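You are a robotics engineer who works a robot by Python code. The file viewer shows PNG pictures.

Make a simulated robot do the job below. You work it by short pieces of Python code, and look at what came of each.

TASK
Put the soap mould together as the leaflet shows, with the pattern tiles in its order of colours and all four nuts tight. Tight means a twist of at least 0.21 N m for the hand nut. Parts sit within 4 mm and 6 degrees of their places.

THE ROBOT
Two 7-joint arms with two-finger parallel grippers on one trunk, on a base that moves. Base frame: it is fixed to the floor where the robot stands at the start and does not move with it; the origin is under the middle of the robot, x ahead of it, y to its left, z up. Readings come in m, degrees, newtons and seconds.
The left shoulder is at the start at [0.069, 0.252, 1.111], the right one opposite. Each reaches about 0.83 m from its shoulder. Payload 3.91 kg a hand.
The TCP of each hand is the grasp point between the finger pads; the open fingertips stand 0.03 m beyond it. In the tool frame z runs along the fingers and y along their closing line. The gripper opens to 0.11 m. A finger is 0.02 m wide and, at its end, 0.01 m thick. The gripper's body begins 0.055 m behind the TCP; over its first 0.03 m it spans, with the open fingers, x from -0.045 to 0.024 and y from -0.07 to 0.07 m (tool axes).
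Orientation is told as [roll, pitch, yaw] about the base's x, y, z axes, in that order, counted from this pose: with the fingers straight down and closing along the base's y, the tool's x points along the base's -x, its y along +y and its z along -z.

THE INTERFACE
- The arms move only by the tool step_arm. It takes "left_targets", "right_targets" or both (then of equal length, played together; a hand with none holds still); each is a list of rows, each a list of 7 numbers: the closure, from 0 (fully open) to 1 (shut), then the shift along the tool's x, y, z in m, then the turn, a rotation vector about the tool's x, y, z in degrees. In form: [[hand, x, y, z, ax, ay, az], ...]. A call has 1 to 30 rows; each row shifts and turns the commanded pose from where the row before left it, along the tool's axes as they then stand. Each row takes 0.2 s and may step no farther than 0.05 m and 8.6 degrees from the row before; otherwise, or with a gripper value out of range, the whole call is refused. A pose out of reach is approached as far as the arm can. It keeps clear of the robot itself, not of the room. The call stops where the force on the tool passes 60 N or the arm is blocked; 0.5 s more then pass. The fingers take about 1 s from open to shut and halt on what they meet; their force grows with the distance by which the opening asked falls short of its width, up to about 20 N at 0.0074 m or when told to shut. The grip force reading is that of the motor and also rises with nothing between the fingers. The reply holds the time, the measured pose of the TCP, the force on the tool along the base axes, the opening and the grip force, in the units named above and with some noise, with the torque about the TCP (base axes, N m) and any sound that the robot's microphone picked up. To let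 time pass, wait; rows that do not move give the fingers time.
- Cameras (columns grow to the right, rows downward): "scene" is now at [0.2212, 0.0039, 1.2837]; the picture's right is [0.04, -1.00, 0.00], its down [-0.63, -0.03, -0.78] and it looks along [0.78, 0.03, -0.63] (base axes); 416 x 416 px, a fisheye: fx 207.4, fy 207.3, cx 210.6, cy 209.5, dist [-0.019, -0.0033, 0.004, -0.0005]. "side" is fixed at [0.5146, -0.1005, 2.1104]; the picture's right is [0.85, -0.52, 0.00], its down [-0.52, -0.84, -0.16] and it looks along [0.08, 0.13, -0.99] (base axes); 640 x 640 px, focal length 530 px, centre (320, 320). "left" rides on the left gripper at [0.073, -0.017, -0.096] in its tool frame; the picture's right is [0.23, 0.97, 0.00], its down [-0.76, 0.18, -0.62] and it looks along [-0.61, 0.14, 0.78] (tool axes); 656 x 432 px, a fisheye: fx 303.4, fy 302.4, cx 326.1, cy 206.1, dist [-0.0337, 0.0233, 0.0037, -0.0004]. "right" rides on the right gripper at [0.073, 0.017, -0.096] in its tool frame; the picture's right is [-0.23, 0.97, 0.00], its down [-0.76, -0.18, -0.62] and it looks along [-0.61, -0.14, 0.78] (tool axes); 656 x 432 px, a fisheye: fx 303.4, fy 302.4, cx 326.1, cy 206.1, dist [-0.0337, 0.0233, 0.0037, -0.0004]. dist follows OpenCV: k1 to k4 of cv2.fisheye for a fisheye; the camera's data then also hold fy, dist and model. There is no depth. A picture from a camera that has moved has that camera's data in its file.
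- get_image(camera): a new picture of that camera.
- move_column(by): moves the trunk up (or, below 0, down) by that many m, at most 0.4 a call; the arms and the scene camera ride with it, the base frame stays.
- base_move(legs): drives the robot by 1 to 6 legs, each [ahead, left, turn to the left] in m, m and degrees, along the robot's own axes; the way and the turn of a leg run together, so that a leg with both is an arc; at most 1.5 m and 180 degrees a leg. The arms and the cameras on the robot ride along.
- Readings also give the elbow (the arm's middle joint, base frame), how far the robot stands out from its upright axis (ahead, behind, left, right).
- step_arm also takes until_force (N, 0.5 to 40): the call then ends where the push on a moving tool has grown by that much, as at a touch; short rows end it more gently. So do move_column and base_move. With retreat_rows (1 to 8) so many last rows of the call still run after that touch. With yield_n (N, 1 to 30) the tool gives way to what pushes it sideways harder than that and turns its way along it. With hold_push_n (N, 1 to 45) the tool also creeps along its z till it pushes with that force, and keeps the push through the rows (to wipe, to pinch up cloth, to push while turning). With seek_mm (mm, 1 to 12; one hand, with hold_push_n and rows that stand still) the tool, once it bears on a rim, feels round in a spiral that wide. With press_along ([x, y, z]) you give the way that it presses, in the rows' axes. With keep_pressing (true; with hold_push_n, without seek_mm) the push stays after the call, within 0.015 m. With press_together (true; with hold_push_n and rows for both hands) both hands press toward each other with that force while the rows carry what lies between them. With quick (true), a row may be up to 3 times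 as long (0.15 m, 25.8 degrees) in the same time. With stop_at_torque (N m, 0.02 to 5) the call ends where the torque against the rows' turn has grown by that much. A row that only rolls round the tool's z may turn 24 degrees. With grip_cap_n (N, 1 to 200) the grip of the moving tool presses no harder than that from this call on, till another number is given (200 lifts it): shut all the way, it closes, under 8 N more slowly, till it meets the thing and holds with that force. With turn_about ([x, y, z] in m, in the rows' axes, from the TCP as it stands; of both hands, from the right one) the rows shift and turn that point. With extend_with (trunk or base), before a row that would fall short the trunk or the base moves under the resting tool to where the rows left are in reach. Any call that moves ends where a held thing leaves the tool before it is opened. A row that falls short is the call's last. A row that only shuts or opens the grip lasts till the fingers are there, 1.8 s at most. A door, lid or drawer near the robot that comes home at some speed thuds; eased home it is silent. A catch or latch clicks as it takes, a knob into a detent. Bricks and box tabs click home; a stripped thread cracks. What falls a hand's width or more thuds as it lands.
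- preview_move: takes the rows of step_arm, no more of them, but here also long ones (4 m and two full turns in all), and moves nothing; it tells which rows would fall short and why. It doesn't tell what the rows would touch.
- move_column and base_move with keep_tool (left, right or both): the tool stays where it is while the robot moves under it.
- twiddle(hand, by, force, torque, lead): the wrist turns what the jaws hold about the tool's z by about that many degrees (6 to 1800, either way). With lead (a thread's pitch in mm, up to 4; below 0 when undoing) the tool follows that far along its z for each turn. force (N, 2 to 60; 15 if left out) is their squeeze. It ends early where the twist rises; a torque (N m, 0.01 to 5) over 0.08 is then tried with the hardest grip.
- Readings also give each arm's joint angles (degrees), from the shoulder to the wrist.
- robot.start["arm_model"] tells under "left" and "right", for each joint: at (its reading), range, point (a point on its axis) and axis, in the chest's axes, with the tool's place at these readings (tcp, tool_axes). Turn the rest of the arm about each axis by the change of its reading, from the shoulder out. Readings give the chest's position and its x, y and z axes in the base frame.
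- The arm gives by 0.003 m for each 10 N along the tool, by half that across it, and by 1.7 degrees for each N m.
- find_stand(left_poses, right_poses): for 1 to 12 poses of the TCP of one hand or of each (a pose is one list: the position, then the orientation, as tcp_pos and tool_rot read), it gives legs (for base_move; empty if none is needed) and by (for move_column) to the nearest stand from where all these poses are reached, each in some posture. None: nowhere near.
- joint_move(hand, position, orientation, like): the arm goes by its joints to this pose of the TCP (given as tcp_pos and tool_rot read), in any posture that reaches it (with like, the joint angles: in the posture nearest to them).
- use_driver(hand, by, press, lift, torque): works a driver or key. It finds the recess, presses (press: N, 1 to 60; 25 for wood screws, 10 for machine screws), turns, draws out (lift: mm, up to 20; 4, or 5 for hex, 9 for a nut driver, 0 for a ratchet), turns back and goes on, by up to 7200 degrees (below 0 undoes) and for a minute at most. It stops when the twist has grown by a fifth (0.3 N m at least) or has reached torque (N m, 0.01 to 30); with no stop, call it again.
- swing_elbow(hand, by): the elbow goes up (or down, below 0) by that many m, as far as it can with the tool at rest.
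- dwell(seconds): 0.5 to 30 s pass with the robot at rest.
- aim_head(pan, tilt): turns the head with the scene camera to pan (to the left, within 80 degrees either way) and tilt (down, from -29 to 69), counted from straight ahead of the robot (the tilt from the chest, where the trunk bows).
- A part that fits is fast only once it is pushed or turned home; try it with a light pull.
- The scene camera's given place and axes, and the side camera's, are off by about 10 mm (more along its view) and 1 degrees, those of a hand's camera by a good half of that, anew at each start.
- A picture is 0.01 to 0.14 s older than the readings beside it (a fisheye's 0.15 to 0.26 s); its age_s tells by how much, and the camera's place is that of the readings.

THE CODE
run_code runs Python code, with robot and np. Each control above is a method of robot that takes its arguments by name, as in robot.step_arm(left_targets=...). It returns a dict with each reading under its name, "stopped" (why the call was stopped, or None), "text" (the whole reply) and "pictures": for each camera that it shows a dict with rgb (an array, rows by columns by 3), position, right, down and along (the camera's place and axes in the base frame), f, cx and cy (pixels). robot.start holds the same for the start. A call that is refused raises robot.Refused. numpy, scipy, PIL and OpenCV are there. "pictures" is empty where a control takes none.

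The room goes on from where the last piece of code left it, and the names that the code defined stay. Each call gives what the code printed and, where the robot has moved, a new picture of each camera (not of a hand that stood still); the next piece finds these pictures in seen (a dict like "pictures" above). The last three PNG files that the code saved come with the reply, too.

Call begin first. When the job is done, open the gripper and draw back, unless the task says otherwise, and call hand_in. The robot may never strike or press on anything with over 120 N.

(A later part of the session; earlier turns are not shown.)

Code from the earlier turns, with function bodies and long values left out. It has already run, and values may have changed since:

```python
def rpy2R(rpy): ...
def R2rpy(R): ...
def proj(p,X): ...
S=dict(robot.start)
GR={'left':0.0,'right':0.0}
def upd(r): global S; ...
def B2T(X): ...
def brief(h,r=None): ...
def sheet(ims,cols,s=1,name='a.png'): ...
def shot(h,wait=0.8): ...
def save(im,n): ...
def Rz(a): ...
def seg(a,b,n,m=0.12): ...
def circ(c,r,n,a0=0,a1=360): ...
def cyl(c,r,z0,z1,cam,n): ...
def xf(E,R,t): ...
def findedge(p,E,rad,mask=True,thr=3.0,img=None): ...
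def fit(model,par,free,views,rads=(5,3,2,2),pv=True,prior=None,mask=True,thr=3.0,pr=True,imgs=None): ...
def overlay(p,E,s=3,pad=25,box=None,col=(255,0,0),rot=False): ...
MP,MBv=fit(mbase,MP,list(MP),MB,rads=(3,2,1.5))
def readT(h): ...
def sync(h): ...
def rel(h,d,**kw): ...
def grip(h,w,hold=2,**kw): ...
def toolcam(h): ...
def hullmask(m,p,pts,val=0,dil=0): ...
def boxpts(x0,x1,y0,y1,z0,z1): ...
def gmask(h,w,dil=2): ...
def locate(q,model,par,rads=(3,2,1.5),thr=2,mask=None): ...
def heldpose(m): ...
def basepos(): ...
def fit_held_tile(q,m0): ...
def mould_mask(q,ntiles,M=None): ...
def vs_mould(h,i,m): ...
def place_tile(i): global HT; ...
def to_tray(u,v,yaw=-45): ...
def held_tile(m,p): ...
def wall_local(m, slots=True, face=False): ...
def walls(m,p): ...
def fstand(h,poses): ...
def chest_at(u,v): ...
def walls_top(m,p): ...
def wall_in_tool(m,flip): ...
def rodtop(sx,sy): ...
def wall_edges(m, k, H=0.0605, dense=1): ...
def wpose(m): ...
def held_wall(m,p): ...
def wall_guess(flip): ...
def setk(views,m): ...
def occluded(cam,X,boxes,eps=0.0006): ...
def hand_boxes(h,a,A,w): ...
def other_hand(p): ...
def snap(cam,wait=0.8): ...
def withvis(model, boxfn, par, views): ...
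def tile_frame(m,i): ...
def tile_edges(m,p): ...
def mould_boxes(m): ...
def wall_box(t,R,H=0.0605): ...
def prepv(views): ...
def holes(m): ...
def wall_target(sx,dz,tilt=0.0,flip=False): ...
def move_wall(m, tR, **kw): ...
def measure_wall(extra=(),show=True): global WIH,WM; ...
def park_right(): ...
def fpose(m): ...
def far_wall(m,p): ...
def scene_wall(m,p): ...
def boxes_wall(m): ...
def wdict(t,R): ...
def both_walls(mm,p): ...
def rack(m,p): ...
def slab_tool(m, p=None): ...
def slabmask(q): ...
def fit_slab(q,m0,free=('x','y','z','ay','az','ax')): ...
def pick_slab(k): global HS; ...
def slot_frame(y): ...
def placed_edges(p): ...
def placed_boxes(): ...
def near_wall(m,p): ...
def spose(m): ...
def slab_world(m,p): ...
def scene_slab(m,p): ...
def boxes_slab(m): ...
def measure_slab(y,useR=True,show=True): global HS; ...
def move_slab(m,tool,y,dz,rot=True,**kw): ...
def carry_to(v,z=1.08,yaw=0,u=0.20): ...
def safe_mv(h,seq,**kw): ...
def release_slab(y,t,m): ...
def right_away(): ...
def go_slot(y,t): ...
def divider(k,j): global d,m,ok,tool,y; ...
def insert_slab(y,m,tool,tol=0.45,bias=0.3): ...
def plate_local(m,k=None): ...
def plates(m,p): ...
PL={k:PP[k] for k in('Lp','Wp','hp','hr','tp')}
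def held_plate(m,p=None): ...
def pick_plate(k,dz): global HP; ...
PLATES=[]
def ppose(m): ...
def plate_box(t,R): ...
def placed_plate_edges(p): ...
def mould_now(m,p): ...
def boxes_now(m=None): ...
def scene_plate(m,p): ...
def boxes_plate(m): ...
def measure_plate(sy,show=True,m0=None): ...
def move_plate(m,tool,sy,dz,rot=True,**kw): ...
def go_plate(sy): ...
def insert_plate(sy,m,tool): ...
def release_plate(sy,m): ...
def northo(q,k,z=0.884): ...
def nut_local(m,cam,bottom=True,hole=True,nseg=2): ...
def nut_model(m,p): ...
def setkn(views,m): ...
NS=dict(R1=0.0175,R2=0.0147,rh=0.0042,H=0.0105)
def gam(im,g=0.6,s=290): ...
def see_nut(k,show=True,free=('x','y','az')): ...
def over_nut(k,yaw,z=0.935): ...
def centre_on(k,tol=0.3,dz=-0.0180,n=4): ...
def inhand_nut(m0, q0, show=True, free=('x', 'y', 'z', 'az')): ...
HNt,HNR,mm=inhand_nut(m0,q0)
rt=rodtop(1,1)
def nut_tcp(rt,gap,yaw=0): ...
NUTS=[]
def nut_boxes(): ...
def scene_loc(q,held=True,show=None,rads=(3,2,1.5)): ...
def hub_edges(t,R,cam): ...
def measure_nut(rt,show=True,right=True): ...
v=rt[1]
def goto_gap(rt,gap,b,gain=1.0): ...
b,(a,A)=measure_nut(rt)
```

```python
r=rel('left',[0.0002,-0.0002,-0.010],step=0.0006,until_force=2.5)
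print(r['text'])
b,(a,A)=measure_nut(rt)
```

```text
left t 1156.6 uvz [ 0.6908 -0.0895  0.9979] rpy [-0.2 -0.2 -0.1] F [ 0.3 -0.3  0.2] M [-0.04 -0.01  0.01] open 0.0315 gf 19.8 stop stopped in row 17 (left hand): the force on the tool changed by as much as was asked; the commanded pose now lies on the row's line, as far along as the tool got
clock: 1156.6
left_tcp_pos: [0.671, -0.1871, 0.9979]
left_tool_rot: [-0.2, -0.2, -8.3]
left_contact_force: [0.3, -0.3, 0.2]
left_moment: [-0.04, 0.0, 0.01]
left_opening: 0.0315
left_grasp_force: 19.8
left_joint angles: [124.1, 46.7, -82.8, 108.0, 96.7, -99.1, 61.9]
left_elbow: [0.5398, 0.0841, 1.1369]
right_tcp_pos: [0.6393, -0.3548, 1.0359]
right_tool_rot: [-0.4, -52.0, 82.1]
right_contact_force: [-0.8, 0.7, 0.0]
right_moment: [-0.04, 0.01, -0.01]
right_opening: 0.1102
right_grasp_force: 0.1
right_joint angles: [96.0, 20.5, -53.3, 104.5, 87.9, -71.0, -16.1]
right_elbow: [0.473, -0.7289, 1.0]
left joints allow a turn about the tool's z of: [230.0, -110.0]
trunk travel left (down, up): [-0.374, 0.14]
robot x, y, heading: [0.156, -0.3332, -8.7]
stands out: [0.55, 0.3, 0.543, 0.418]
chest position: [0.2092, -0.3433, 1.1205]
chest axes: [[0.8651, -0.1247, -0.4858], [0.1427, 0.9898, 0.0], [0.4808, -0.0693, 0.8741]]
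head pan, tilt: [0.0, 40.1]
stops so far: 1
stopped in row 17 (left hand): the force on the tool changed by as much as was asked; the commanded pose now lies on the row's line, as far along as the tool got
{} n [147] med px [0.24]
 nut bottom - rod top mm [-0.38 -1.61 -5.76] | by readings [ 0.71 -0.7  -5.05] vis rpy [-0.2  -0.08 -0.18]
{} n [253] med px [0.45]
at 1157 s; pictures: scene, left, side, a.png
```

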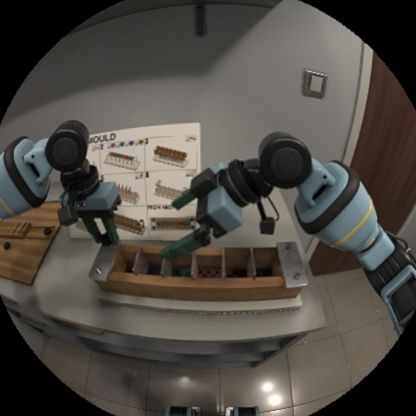

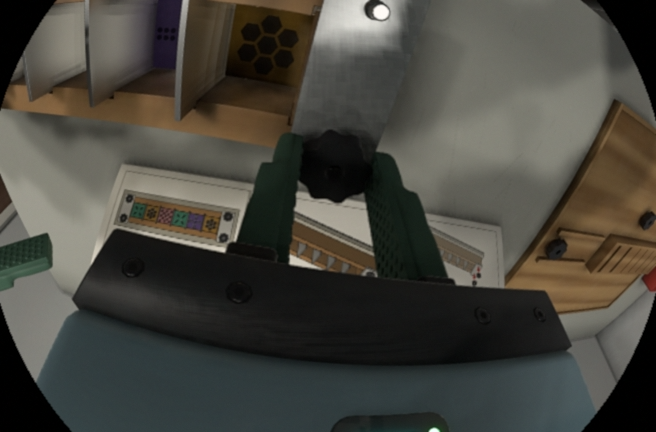

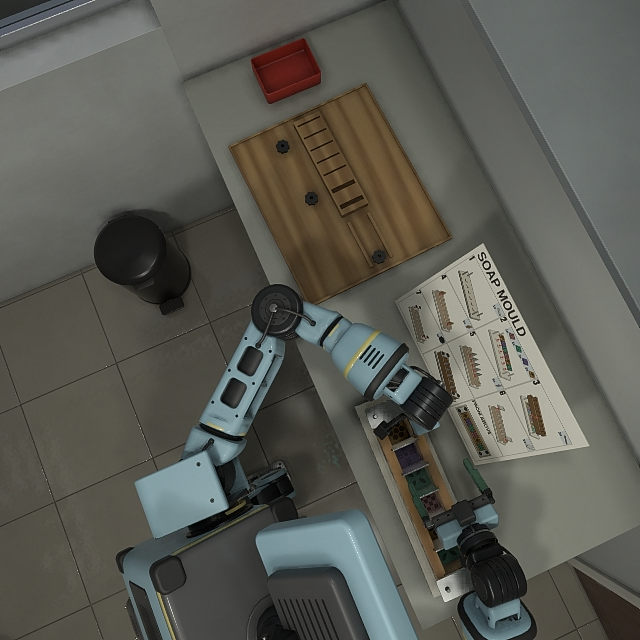

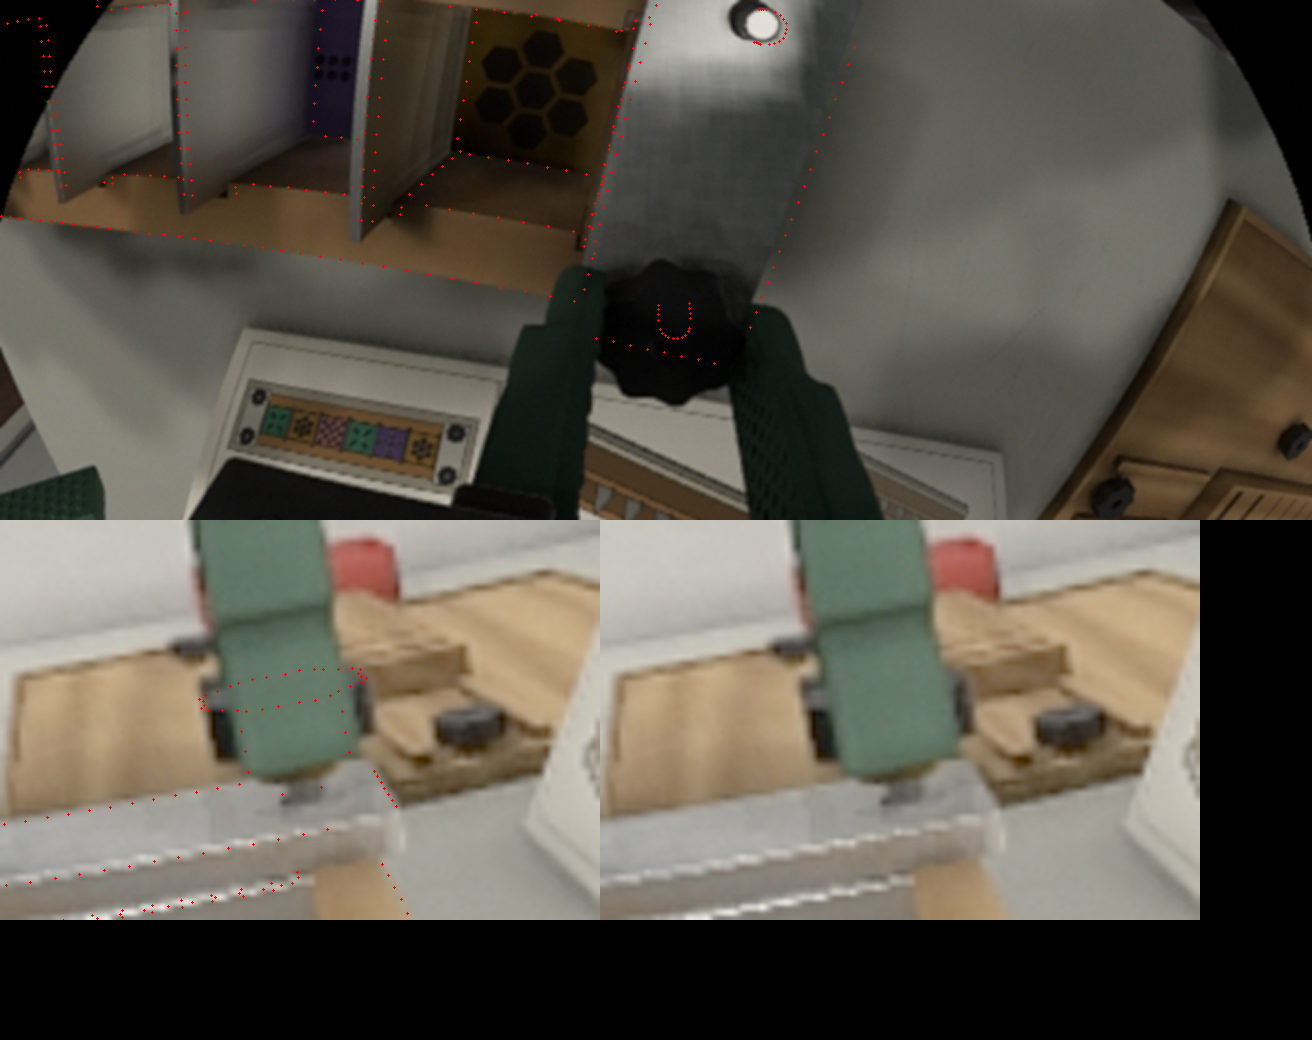

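```python
def roll(deg,push=3,about=None,tq=0.15,astep=8.0,lead=0.00125,**kw):
    n=int(np.ceil(abs(deg)/astep));rows=[[GR['left'],0,0,lead*deg/360/n,0,0,deg/n]]*n
    k=dict(kw)
    if push: k['hold_push_n']=push
    if tq: k['stop_at_torque']=tq
    if about is not None: k['turn_about']=[float(x) for x in about]
    r=upd(robot.step_arm(left_targets=rows,**k));sync('left');brief('left',r)
    print([l for l in r['text'].split('\n') if not any(l.startswith(x) for x in('left_','right_','clock','trunk','robot x','stands','chest','head'))])
    return r
r=roll(48,about=HNt)
r=roll(80,about=HNt)
r=roll(80,about=HNt)
print(S['left_joint angles'])
```

```text
left t 1159.2 uvz [ 0.6896 -0.0889  0.9966] rpy [  0.2  -0.2 -48.2] F [ 3.4 -2.3  1.2] M [-0.09 -0.13  0.02] open 0.0315 gf 19.8 stop None
["left joints allow a turn about the tool's z of: [180.0, -160.0]", 'stops so far: 1']
left t 1161.7 uvz [ 0.6914 -0.0887  0.9963] rpy [   0.1    0.3 -128.3] F [ 2.8 -2.5  2.8] M [-0.08 -0.04  0.06] open 0.0316 gf 20.1 stop None
["left joints allow a turn about the tool's z of: [100.0, -240.0]", 'stops so far: 1']
left t 1164.1 uvz [ 0.6917 -0.0905  0.9957] rpy [  0.2   0.3 151.9] F [ 0.8 -3.4  2.6] M [-0.02 -0.    0.01] open 0.0316 gf 19.7 stop None
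["left joints allow a turn about the tool's z of: [20.0, -320.0]", 'stops so far: 1']
[114.8, 45.3, -71.2, 107.7, 92.0, -105.6, -145.9]
at 1164 s; pictures: scene, left, side
```

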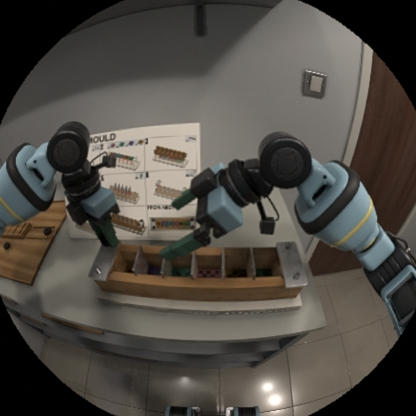

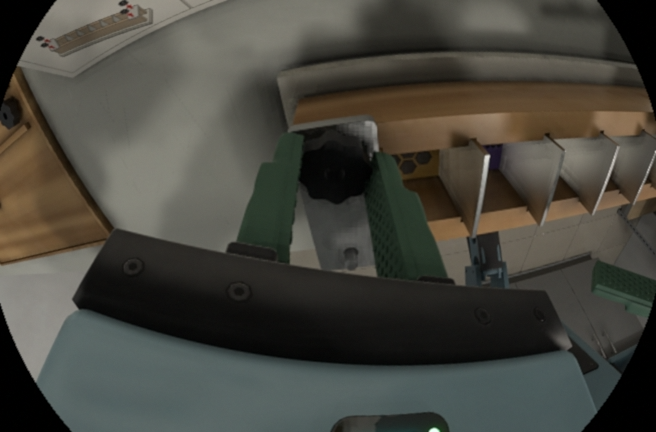

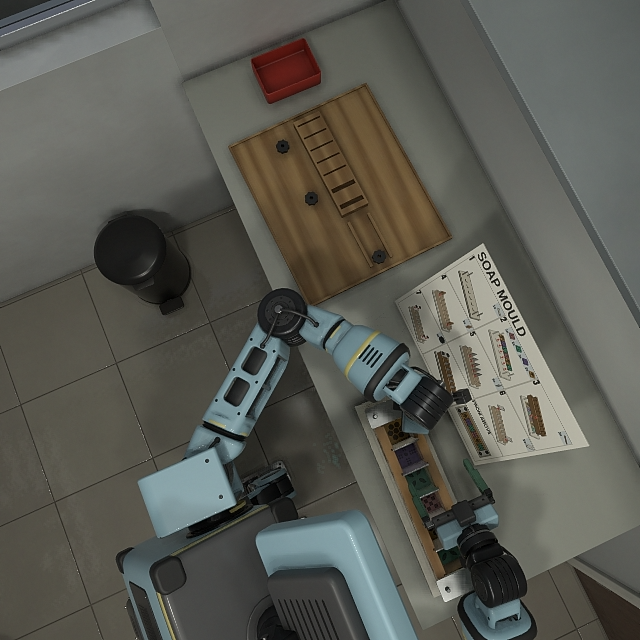

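```python
r=rel('left',[0,0,0.002],step=0.0005,hold=3)
def look_right(rt,name='a.png'):
    qr=shot('right',0.5);ar,Ar,vr,modr=scene_loc(qr,rads=(5,3,2,1.5))
    uv=proj(vr,rt[None])[0].astype(int);box=(uv[0]-70,uv[1]-30,uv[0]+70,uv[1]+40)
    im=gam(overlay(vr,np.zeros((0,6)),s=7,box=box,rot=True));
    if name: save(im,name)
    return vr,im
vr,_=look_right(rt)
```

```text
left t 1165.5 uvz [ 0.6917 -0.0905  0.9957] rpy [  0.1   0.3 151.8] F [ 1.1 -3.6 -1.6] M [-0.   -0.11 -0.01] open 0.0315 gf 20.7 stop None
{} n [245] med px [0.43]
at 1166 s; pictures: scene, side, a.png
```

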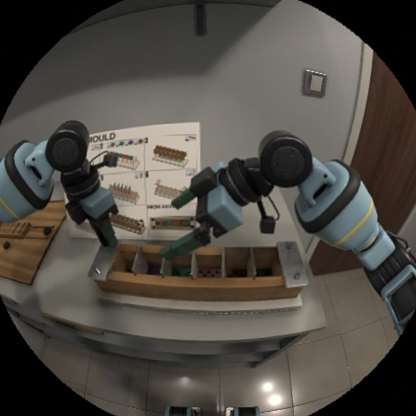

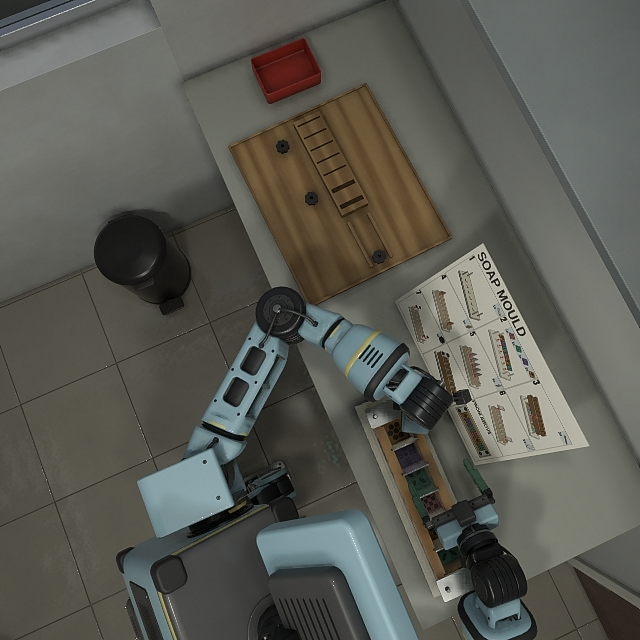

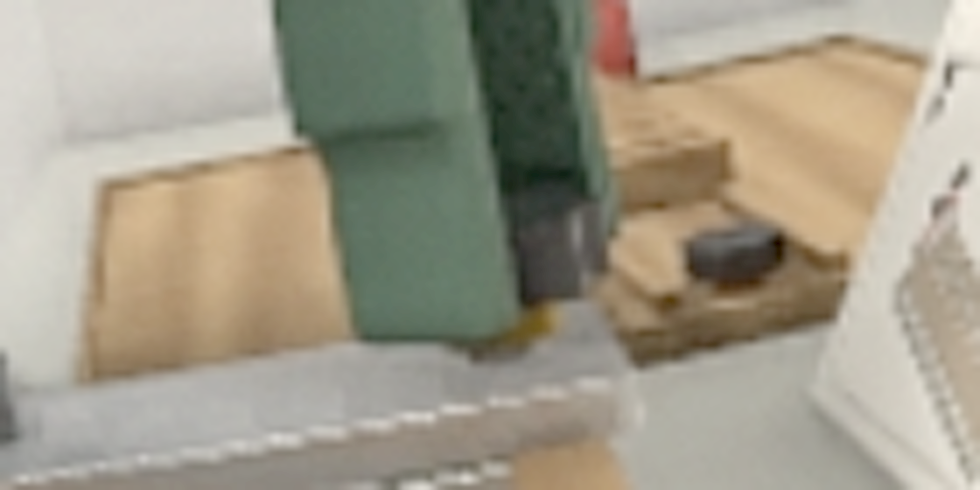

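```python
rel('left',[0,0,-0.001],quiet=True)
grip('left',0.046,hold=2)
def spin(deg):
    n=int(np.ceil(abs(deg)/20));r=upd(robot.step_arm(left_targets=[[GR['left'],0,0,0,0,0,deg/n]]*n));sync('left');brief('left',r);return r
sync('left')
spin(-225)
def nut_on_rod(rt,z0,az0=None,show=True,name='a.png'):
    # nut pose in the hand's own reckoning, plus in the mould's frame through the scene
    q=shot('left');best=None
    masks=prepv([q])
    yaw=R2rpy(q['tR'])[2]
    cands=[az0] if az0 is not None else [yaw+22.5+d for d in(0,-15,15)]
    a,A,v,mod=scene_loc(dict(q),held=True,rads=(6,4,2,1.5))
    off=a-q['tp']
    for az in cands:
        m=dict(x=rt[0]-off[0],y=rt[1]-off[1],z=z0-off[2],ax=0,ay=0,az=az,**NS);setkn([q],m)
        m,vv=fit(nut_model,m,['x','y','z','az'],[q],rads=(4,2.5,1.5,1.5),mask=masks,thr=1.0,pv=False,prior=dict(x=0.7,y=0.7,z=2),pr=False)
        t,n,ok=findedge(q,nut_model(m,q),1.5,masks[0],1.0);e=np.abs(((proj(q,nut_model(m,q)[:,:3])-t)*n).sum(1))
        sc=(ok&(e<0.5)).sum()
        if best is None or sc>best[0]: best=(sc,m)
    m=best[1];c=heldpose(m)[0]
    print(' inliers',best[0],'nut-tcp',np.round((c-q['tp'])*1000,2),'az',round(m['az'],1),'nut top in mould frame - rod',np.round((c+off-rt)*1000,2),'vis-read',np.round(off*1000,2))
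    if show: sheet([gam(overlay(q,nut_model(m,q),s=5,pad=25),0.5,330),overlay(v,mod({},v),s=1,box=(0,0,656,300))],2,1,name)
    return m,q,off
m,q,off=nut_on_rod(rt,0.9764)
vr,_=look_right(rt,'b.png')
```

```text
left t 1167.4 uvz [ 0.6924 -0.0883  0.9958] rpy [  0.2  -0.2 151.8] F [-0.3 -0.3 -0.9] M [ 0.   -0.02  0.  ] open 0.0465 gf 0.0 stop None
left t 1170.2 uvz [ 0.6913 -0.088   0.9948] rpy [ 0.2  0.1 17. ] F [-0.4  0.6  0. ] M [ 0.   -0.02 -0.04] open 0.0465 gf 0.1 stop None
{} n [151] med px [0.35]
 inliers 40 nut-tcp [ -0.18  -0.06 -18.85] az 35.5 nut top in mould frame - rod [0.58 0.29 6.77] vis-read [-0.19 -0.19  0.33]
{} n [245] med px [0.44]
at 1172 s; pictures: scene, left, side, a.png, b.png
```

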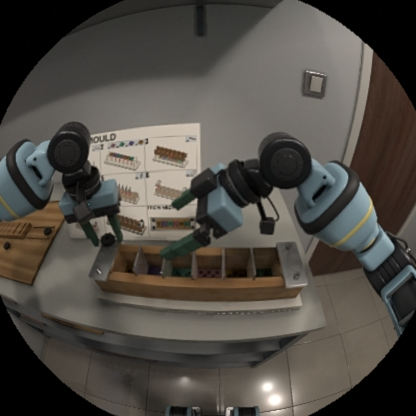

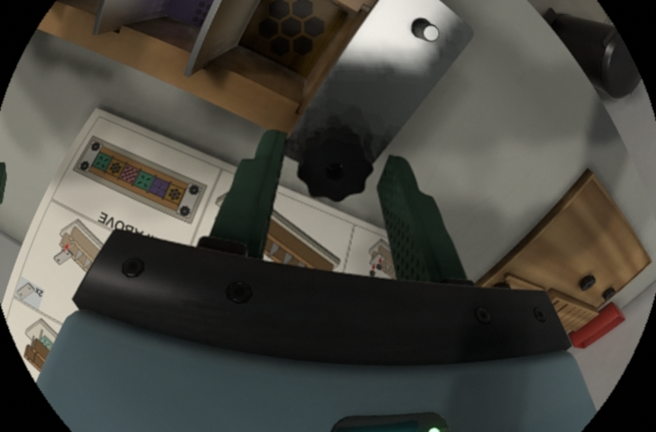

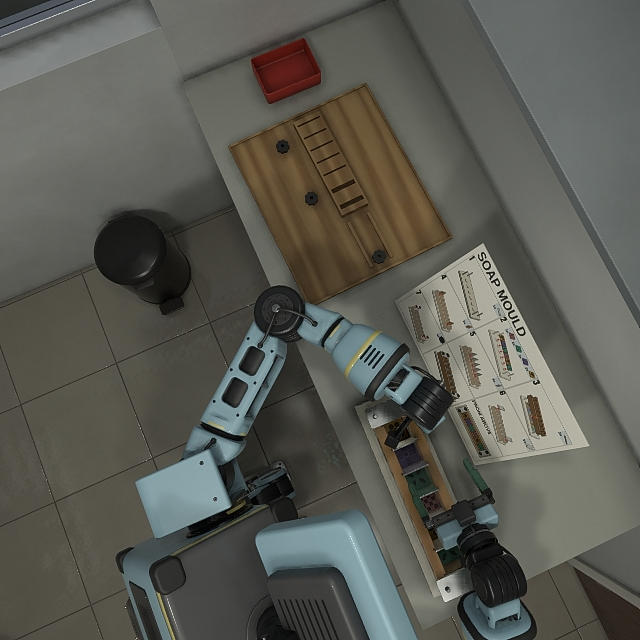

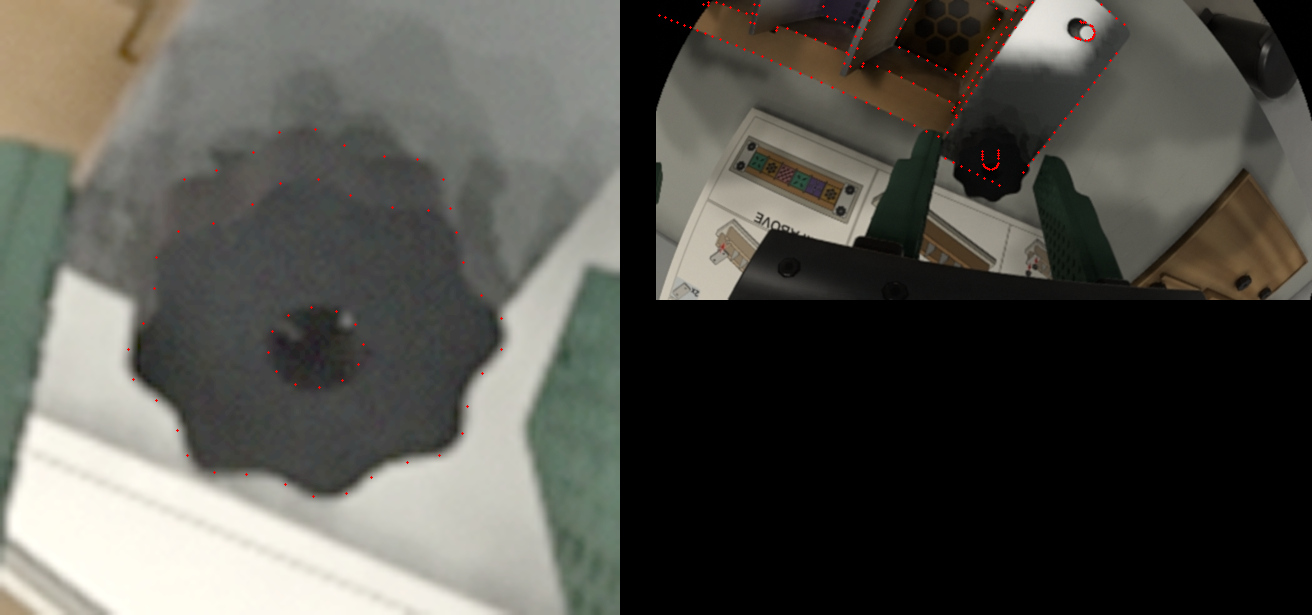

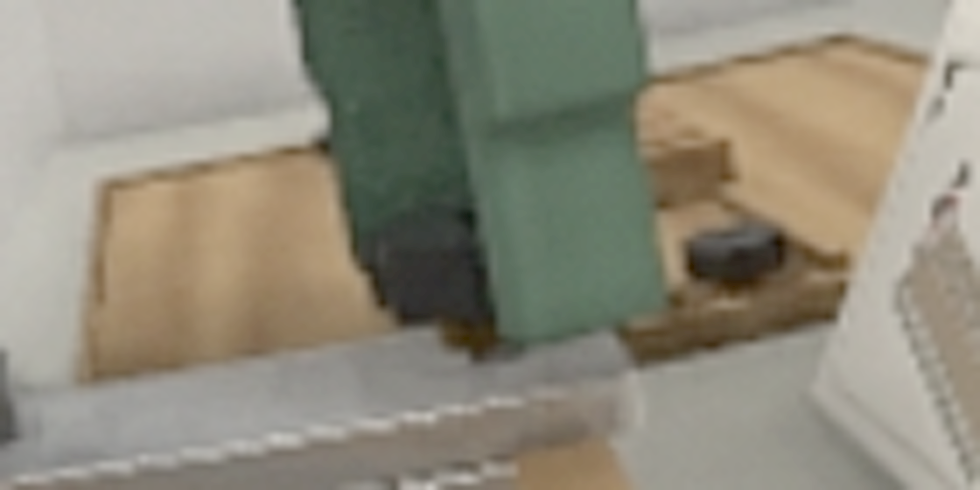

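```python
def twid(by,torque=0.30,force=15,lead=1.25):
    r=upd(robot.twiddle(hand='left',by=by,force=force,torque=torque,lead=lead));sync('left');brief('left',r)
    GR['left']=float(np.clip(1-r['left_opening']/0.11,0,1))
    print([l for l in r['text'].split('\n') if not any(l.startswith(x) for x in('left_','right_','clock','trunk','robot x','stands','chest','head'))],r['left_joint angles'])
    return r
r=twid(360)
m,q,off=nut_on_rod(rt,0.9755)
vr,_=look_right(rt,'b.png')
```

```text
left t 1189.4 uvz [ 0.6913 -0.0893  0.9947] rpy [   0.2    0.4 -163. ] F [0.1 0.4 0.1] M [-0.    0.03 -0.02] open 0.0492 gf 0.1 stop None
['stops so far: 1', 'fingers rolled: 360.0', 'strokes: 3'] [104.8, 42.0, -58.2, 108.2, 86.0, -113.9, -100.7]
{} n [286] med px [0.31]
 inliers 40 nut-tcp [ -0.29  -0.23 -18.59] az -143.6 nut top in mould frame - rod [0.5  0.1  5.94] vis-read [ 0.32  0.03 -0.14]
{} n [243] med px [0.45]
at 1191 s; pictures: scene, left, side, a.png, b.png
```

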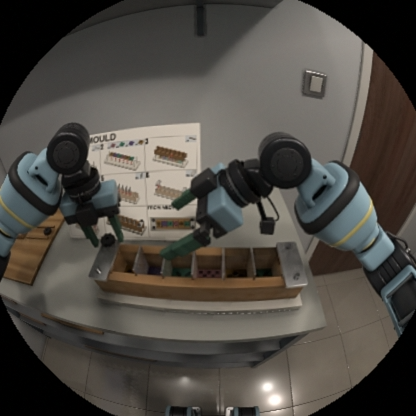

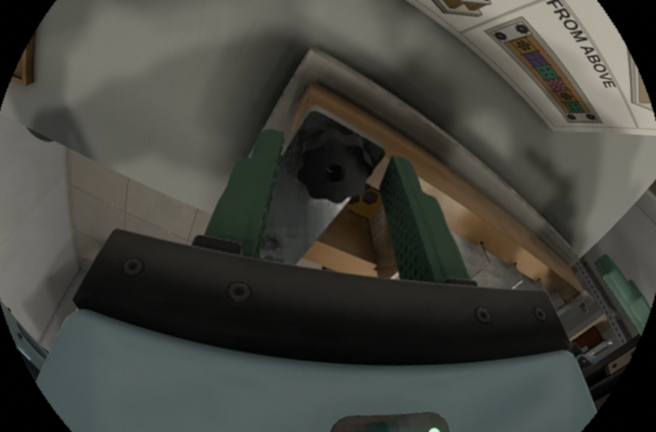

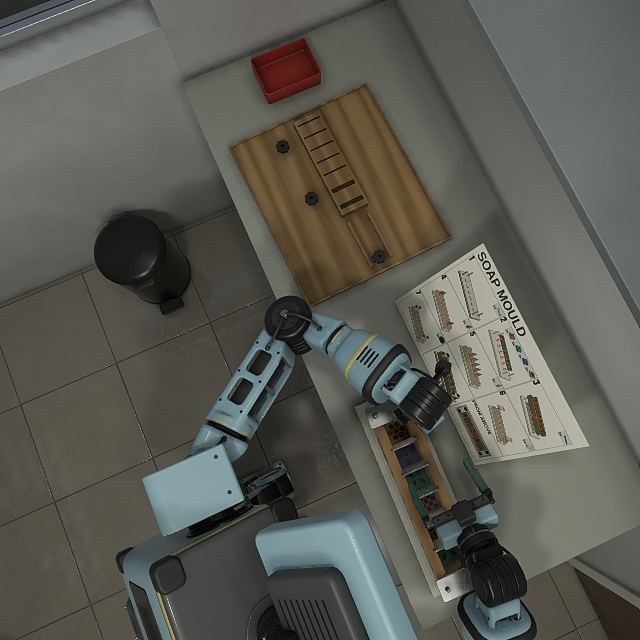

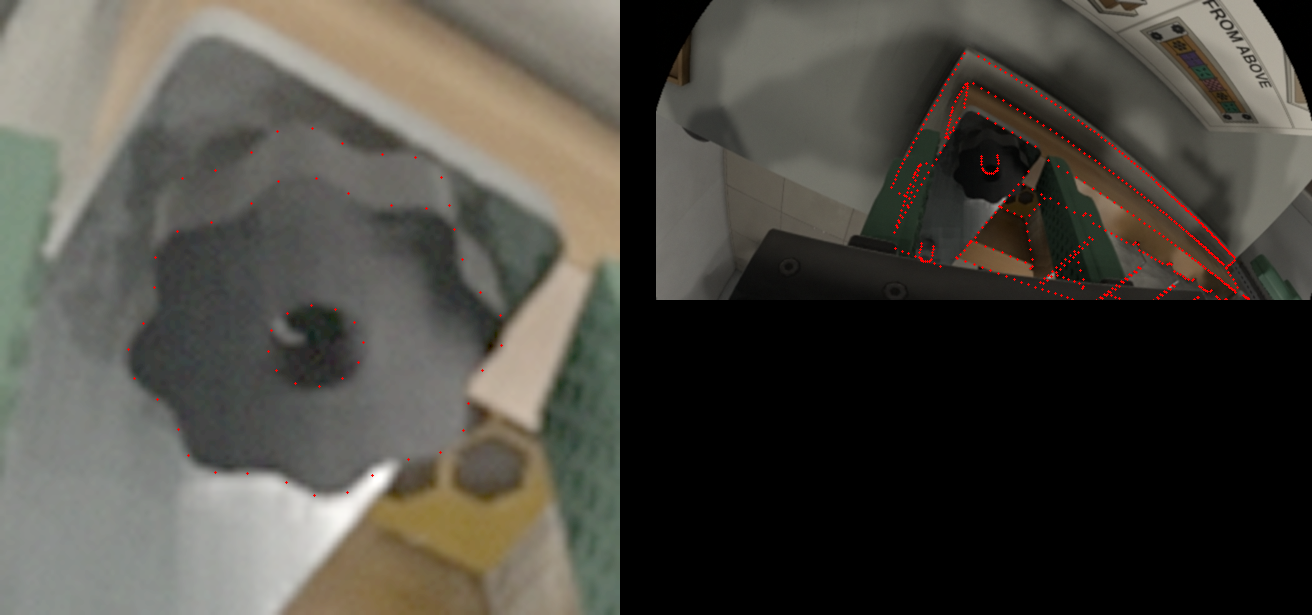

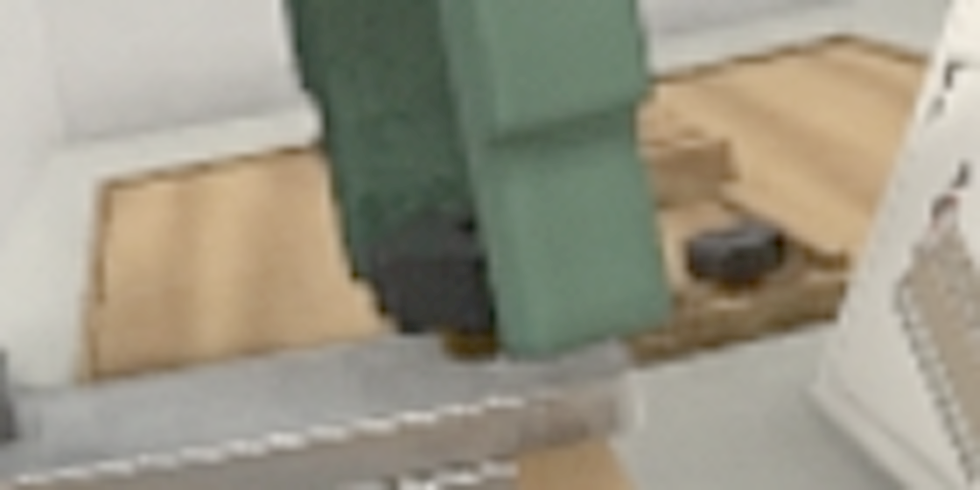

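```python
r=twid(1260)
m,q,off=nut_on_rod(rt,0.9735)
vr,_=look_right(rt,'b.png')
```

```text
left t 1234.6 uvz [ 0.6905 -0.0902  0.9919] rpy [   0.3    0.  -162.8] F [ 0.1 -0.7  1.1] M [0.02 0.03 0.  ] open 0.0497 gf 0.1 stop the twist at the wrist rose to the torque asked for
['stops so far: 1', 'fingers rolled: 540.0', 'strokes: 5', 'stopped: the twist at the wrist rose to the torque asked for'] [102.3, 41.0, -55.2, 108.1, 84.8, -115.8, -100.7]
{} n [278] med px [0.37]
 inliers 39 nut-tcp [  0.44  -0.03 -18.25] az -145.0 nut top in mould frame - rod [ 0.38 -0.12  3.84] vis-read [0.11 0.06 0.09]
{} n [236] med px [0.39]
at 1236 s; pictures: scene, side, a.png, b.png
```

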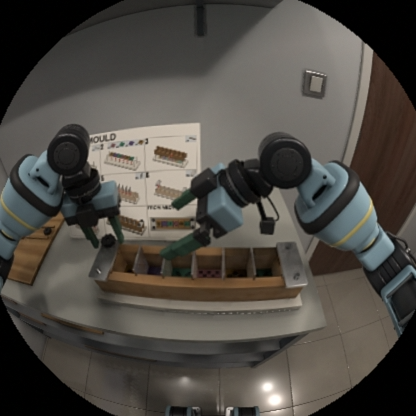

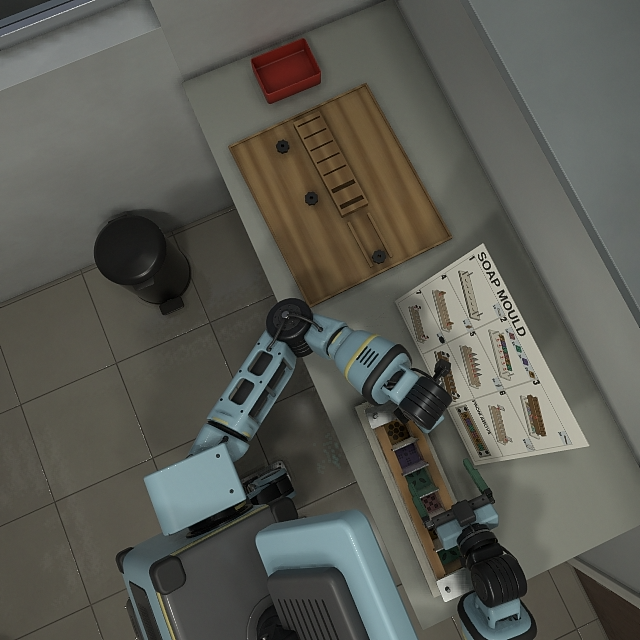

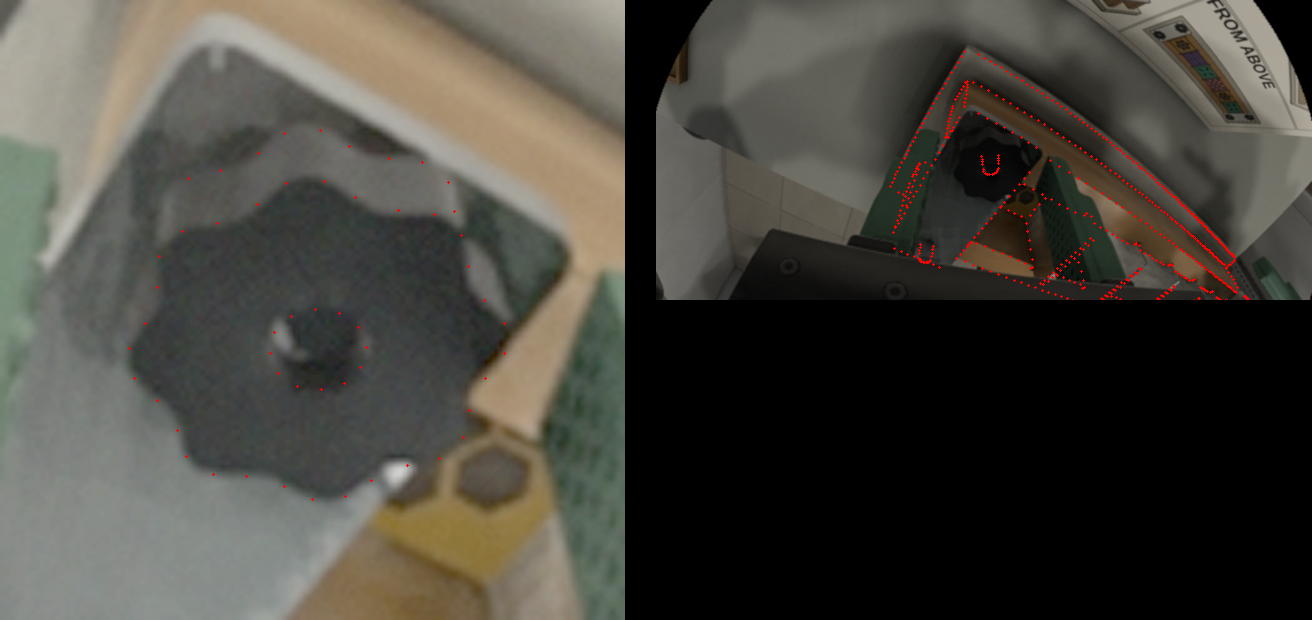

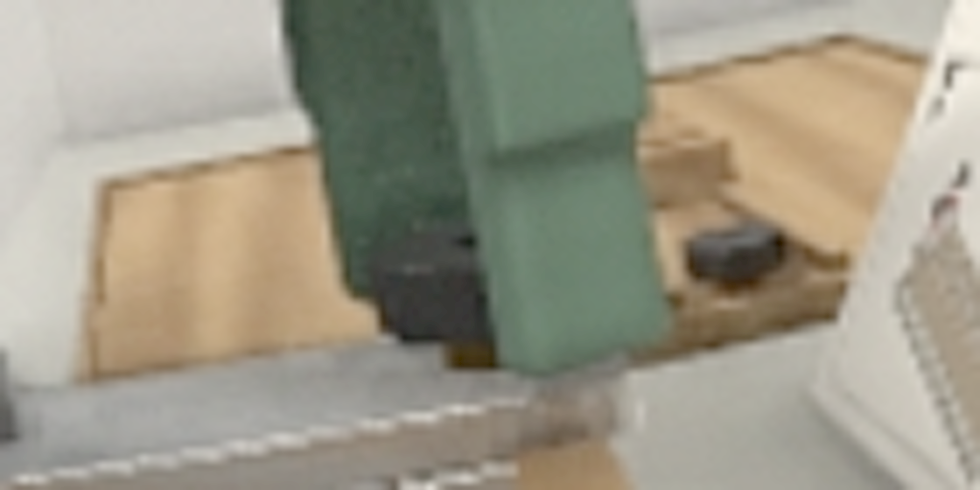

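```python
def meanFM(n=4):
    F=[];M=[]
    for i in range(n):
        r=upd(robot.step_arm(left_targets=[[GR['left'],0,0,0,0,0,0]]));F.append(B2T(r['left_contact_force']));M.append(B2T(r['left_moment']))
    return np.mean(F,0),np.mean(M,0)
def torque_test(target=0.30,step=1.0,maxdeg=20):
    F0,M0=meanFM();print(' zero',np.round(F0,1),np.round(M0,3))
    grip('left',0.0,hold=3,grip_cap_n=200)
    log=[];tot=0
    while True:
        F,M=meanFM(3);tq=M[2]-M0[2];log.append((tot,tq));print('  deg',tot,'yaw',round(R2rpy(readT('left')[1])[2],1),'Mz',round(tq,3),'F',np.round(F,1),'open',S['left_opening'])
        if tq>=target or tot>=maxdeg: break
        r=upd(robot.step_arm(left_targets=[[GR['left'],0,0,0,0,0,step],[GR['left'],0,0,0,0,0,0]]));tot+=step
        if 'crack' in r['text']: print(r['text']);break
    return log
# set the pads square to the lobes first
dy=((m['az']-22.5-R2rpy(q['tR'])[2])+22.5)%45-22.5;print('dy',dy)
spin(-dy)
log=torque_test()
grip('left',0.046,hold=2);sync('left')
m,q,off=nut_on_rod(rt,0.9738)
```

```text
dy -4.662317968065167
left t 1236.4 uvz [ 0.6904 -0.0902  0.9924] rpy [   0.2   -0.  -167.1] F [ 0.6  0.1 -0.5] M [ 0.03  0.   -0.02] open 0.0497 gf 0.0 stop None
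 zero [-0.2  0.5 -0.2] [0.008 0.014 0.01 ]
left t 1238.8 uvz [ 0.6905 -0.0902  0.9918] rpy [   0.3   -0.1 -167.5] F [-0.2 -0.2  0.7] M [ 0.01  0.   -0.07] open 0.0319 gf 20.3 stop None
  deg 0 yaw -167.5 Mz -0.04 F [0.1 0.2 0.1] open 0.0319
  deg 1.0 yaw -168.2 Mz 0.157 F [ 0.1  0.3 -0.4] open 0.0319
  deg 2.0 yaw -169.0 Mz 0.133 F [-0.4 -0.4 -0.2] open 0.0319
  deg 3.0 yaw -169.9 Mz 0.16 F [-0.5 -0.3 -0.2] open 0.0319
  deg 4.0 yaw -171.2 Mz 0.153 F [ 0.1  0.  -0. ] open 0.032
  deg 5.0 yaw -171.9 Mz 0.167 F [-0.1 -0.2 -0.2] open 0.032
  deg 6.0 yaw -173.0 Mz 0.143 F [ 0.2 -0.1  0.4] open 0.032
  deg 7.0 yaw -174.1 Mz 0.147 F [-0.4  0.8 -0.1] open 0.032
  deg 8.0 yaw -174.9 Mz 0.137 F [-0.4  0.5  0.5] open 0.0322
  deg 9.0 yaw -176.0 Mz 0.15 F [ 0.2 -0.2 -0.2] open 0.0317
  deg 10.0 yaw -177.1 Mz 0.163 F [ 0.4 -0.4  0.2] open 0.0317
  deg 11.0 yaw -177.9 Mz 0.147 F [0.2 0.6 0. ] open 0.0317
  deg 12.0 yaw -178.9 Mz 0.173 F [ 0.3 -0.5  0.4] open 0.0317
  deg 13.0 yaw 179.9 Mz 0.127 F [-0.2 -0.5  0.3] open 0.032
  deg 14.0 yaw 179.2 Mz 0.153 F [ 0.1  0.1 -0.1] open 0.0321
  deg 15.0 yaw 177.8 Mz 0.14 F [-0.   0.4  0.1] open 0.0322
  deg 16.0 yaw 177.1 Mz 0.147 F [ 0.3  0.2 -0.2] open 0.0318
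  deg 17.0 yaw 175.9 Mz 0.153 F [-0.3  0.   0.2] open 0.0321
  deg 18.0 yaw 174.8 Mz 0.17 F [ 0.5 -0.3  0.9] open 0.0321
  deg 19.0 yaw 174.1 Mz 0.127 F [ 0.2 -0.1 -0.3] open 0.0321
  deg 20.0 yaw 172.8 Mz 0.127 F [-0.2  0.2 -0.6] open 0.0321
left t 1268.8 uvz [ 0.6904 -0.09    0.9917] rpy [  0.2   0.1 172.8] F [-0.1  0.2  0.4] M [ 0.   -0.01 -0.04] open 0.0457 gf 0.0 stop None
{} n [477] med px [0.35]
 inliers 40 nut-tcp [  0.31  -0.04 -18.38] az 161.4 nut top in mould frame - rod [ 0.18 -0.23  3.73] vis-read [0.38 0.14 0.18]
at 1270 s; pictures: scene, left, side, a.png
```

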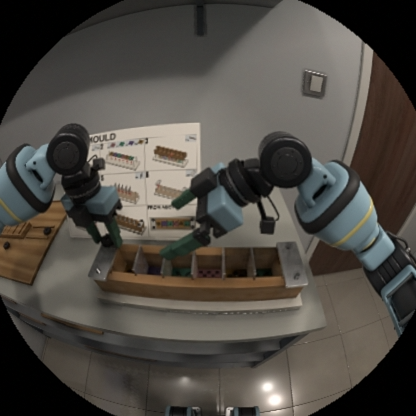

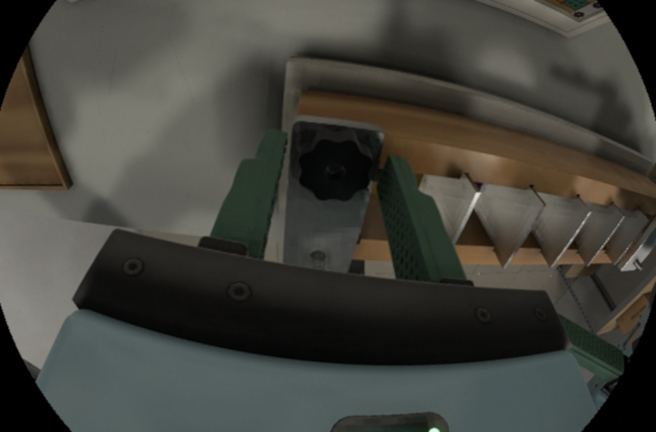

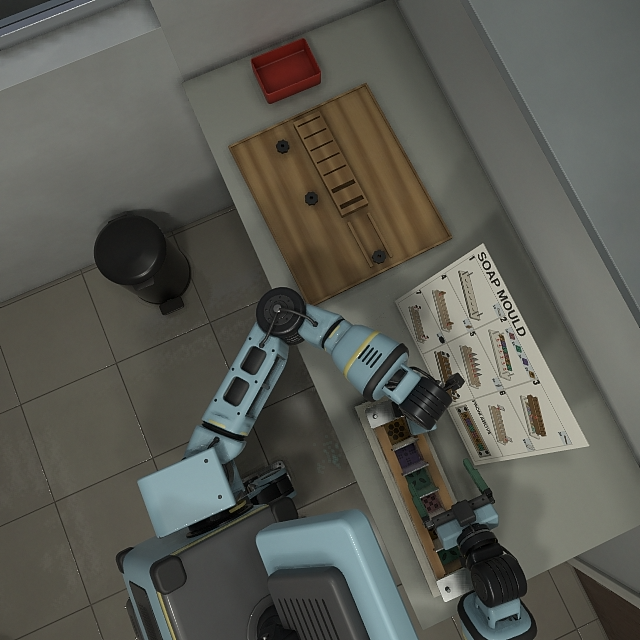

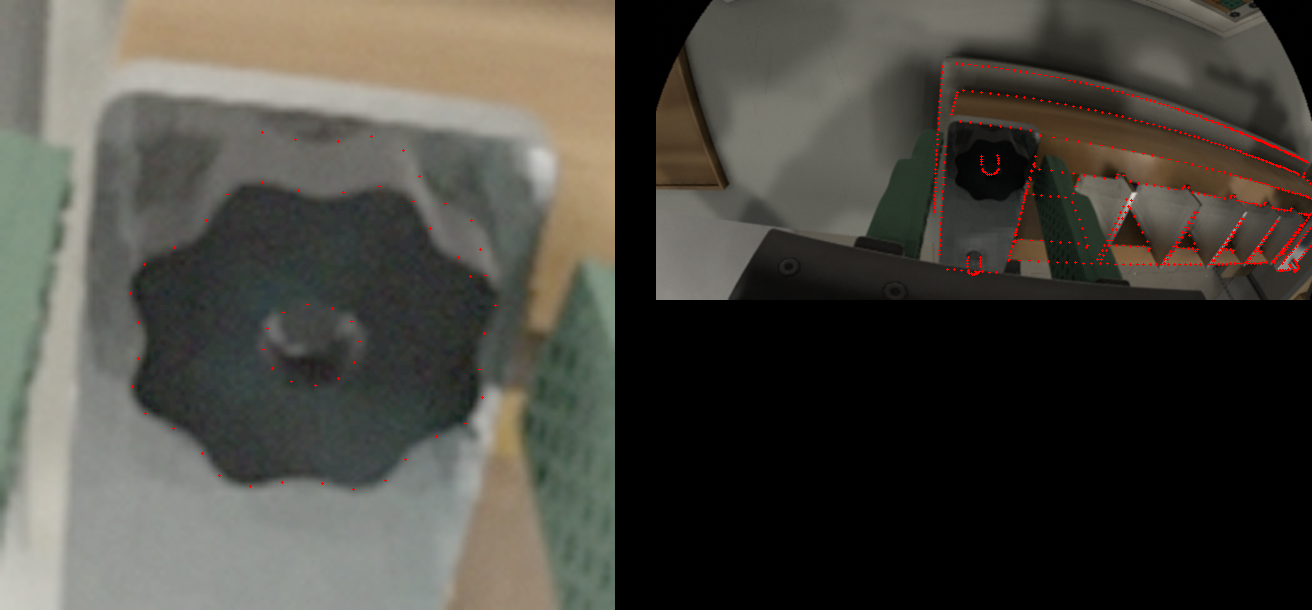

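```python
def nut_az(m,show=False):
    q=shot('left',0.4);masks=prepv([q]);m=dict(m);setkn([q],m)
    m,vv=fit(nut_model,m,['x','y','az'],[q],rads=(2.5,1.5,1.5),mask=masks,thr=1.0,pv=False,prior=dict(x=0.7,y=0.7),pr=False)
    return m,q
dy=((m['az']-22.5-R2rpy(q['tR'])[2])+22.5)%45-22.5;print('dy',dy)
spin(-dy-45)
m,q=nut_az(m);print('az',m['az'])
r=grip('left',0.0,hold=3,grip_cap_n=200)
m,q=nut_az(m);print('az',m['az'],'yaw',R2rpy(q['tR'])[2])
def series(n=6):
    out=[]
    for i in range(n):
        r=upd(robot.step_arm(left_targets=[[GR['left'],0,0,0,0,0,0]]));out.append((r['clock'],r['left_moment'][2]))
    print(out)
r=upd(robot.step_arm(left_targets=[[1,0,0,0,0,0,1.0]]*8,stop_at_torque=0.22));brief('left',r)
series()
m,q=nut_az(m);print('az',m['az'],'yaw',R2rpy(q['tR'])[2])
print(r['text'])
```

```text
dy 11.129333362971664
left t 1270.7 uvz [ 0.6906 -0.0902  0.9918] rpy [  -0.1   -0.3 -131.3] F [-0.7 -0.3  0.8] M [0.01 0.02 0.03] open 0.0457 gf 0.1 stop None
Traceback (most recent call last):
  File "code101", line 2, in nut_az
    q=shot('left',0.4);masks=prepv([q]);m=dict(m);setkn([q],m)
  File "code16", line 33, in shot
    def shot(h,wait=0.8): return fix(snap(h,wait))
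                                     ~~~~^^^^^^^^
  File "code47", line 22, in snap
    p=_snap(cam,wait);p['opens']={h:S[h+'_opening'] for h in('left','right')};return p
  File "code11", line 3, in snap
    if wait: upd(robot.dwell(seconds=wait))
                 ~~~~~~~~~~~^^^^^^^^^^^^^^
Refused: 0.4 is not a number from 0.5 to 30
at 1271 s; pictures: scene, left, side
```

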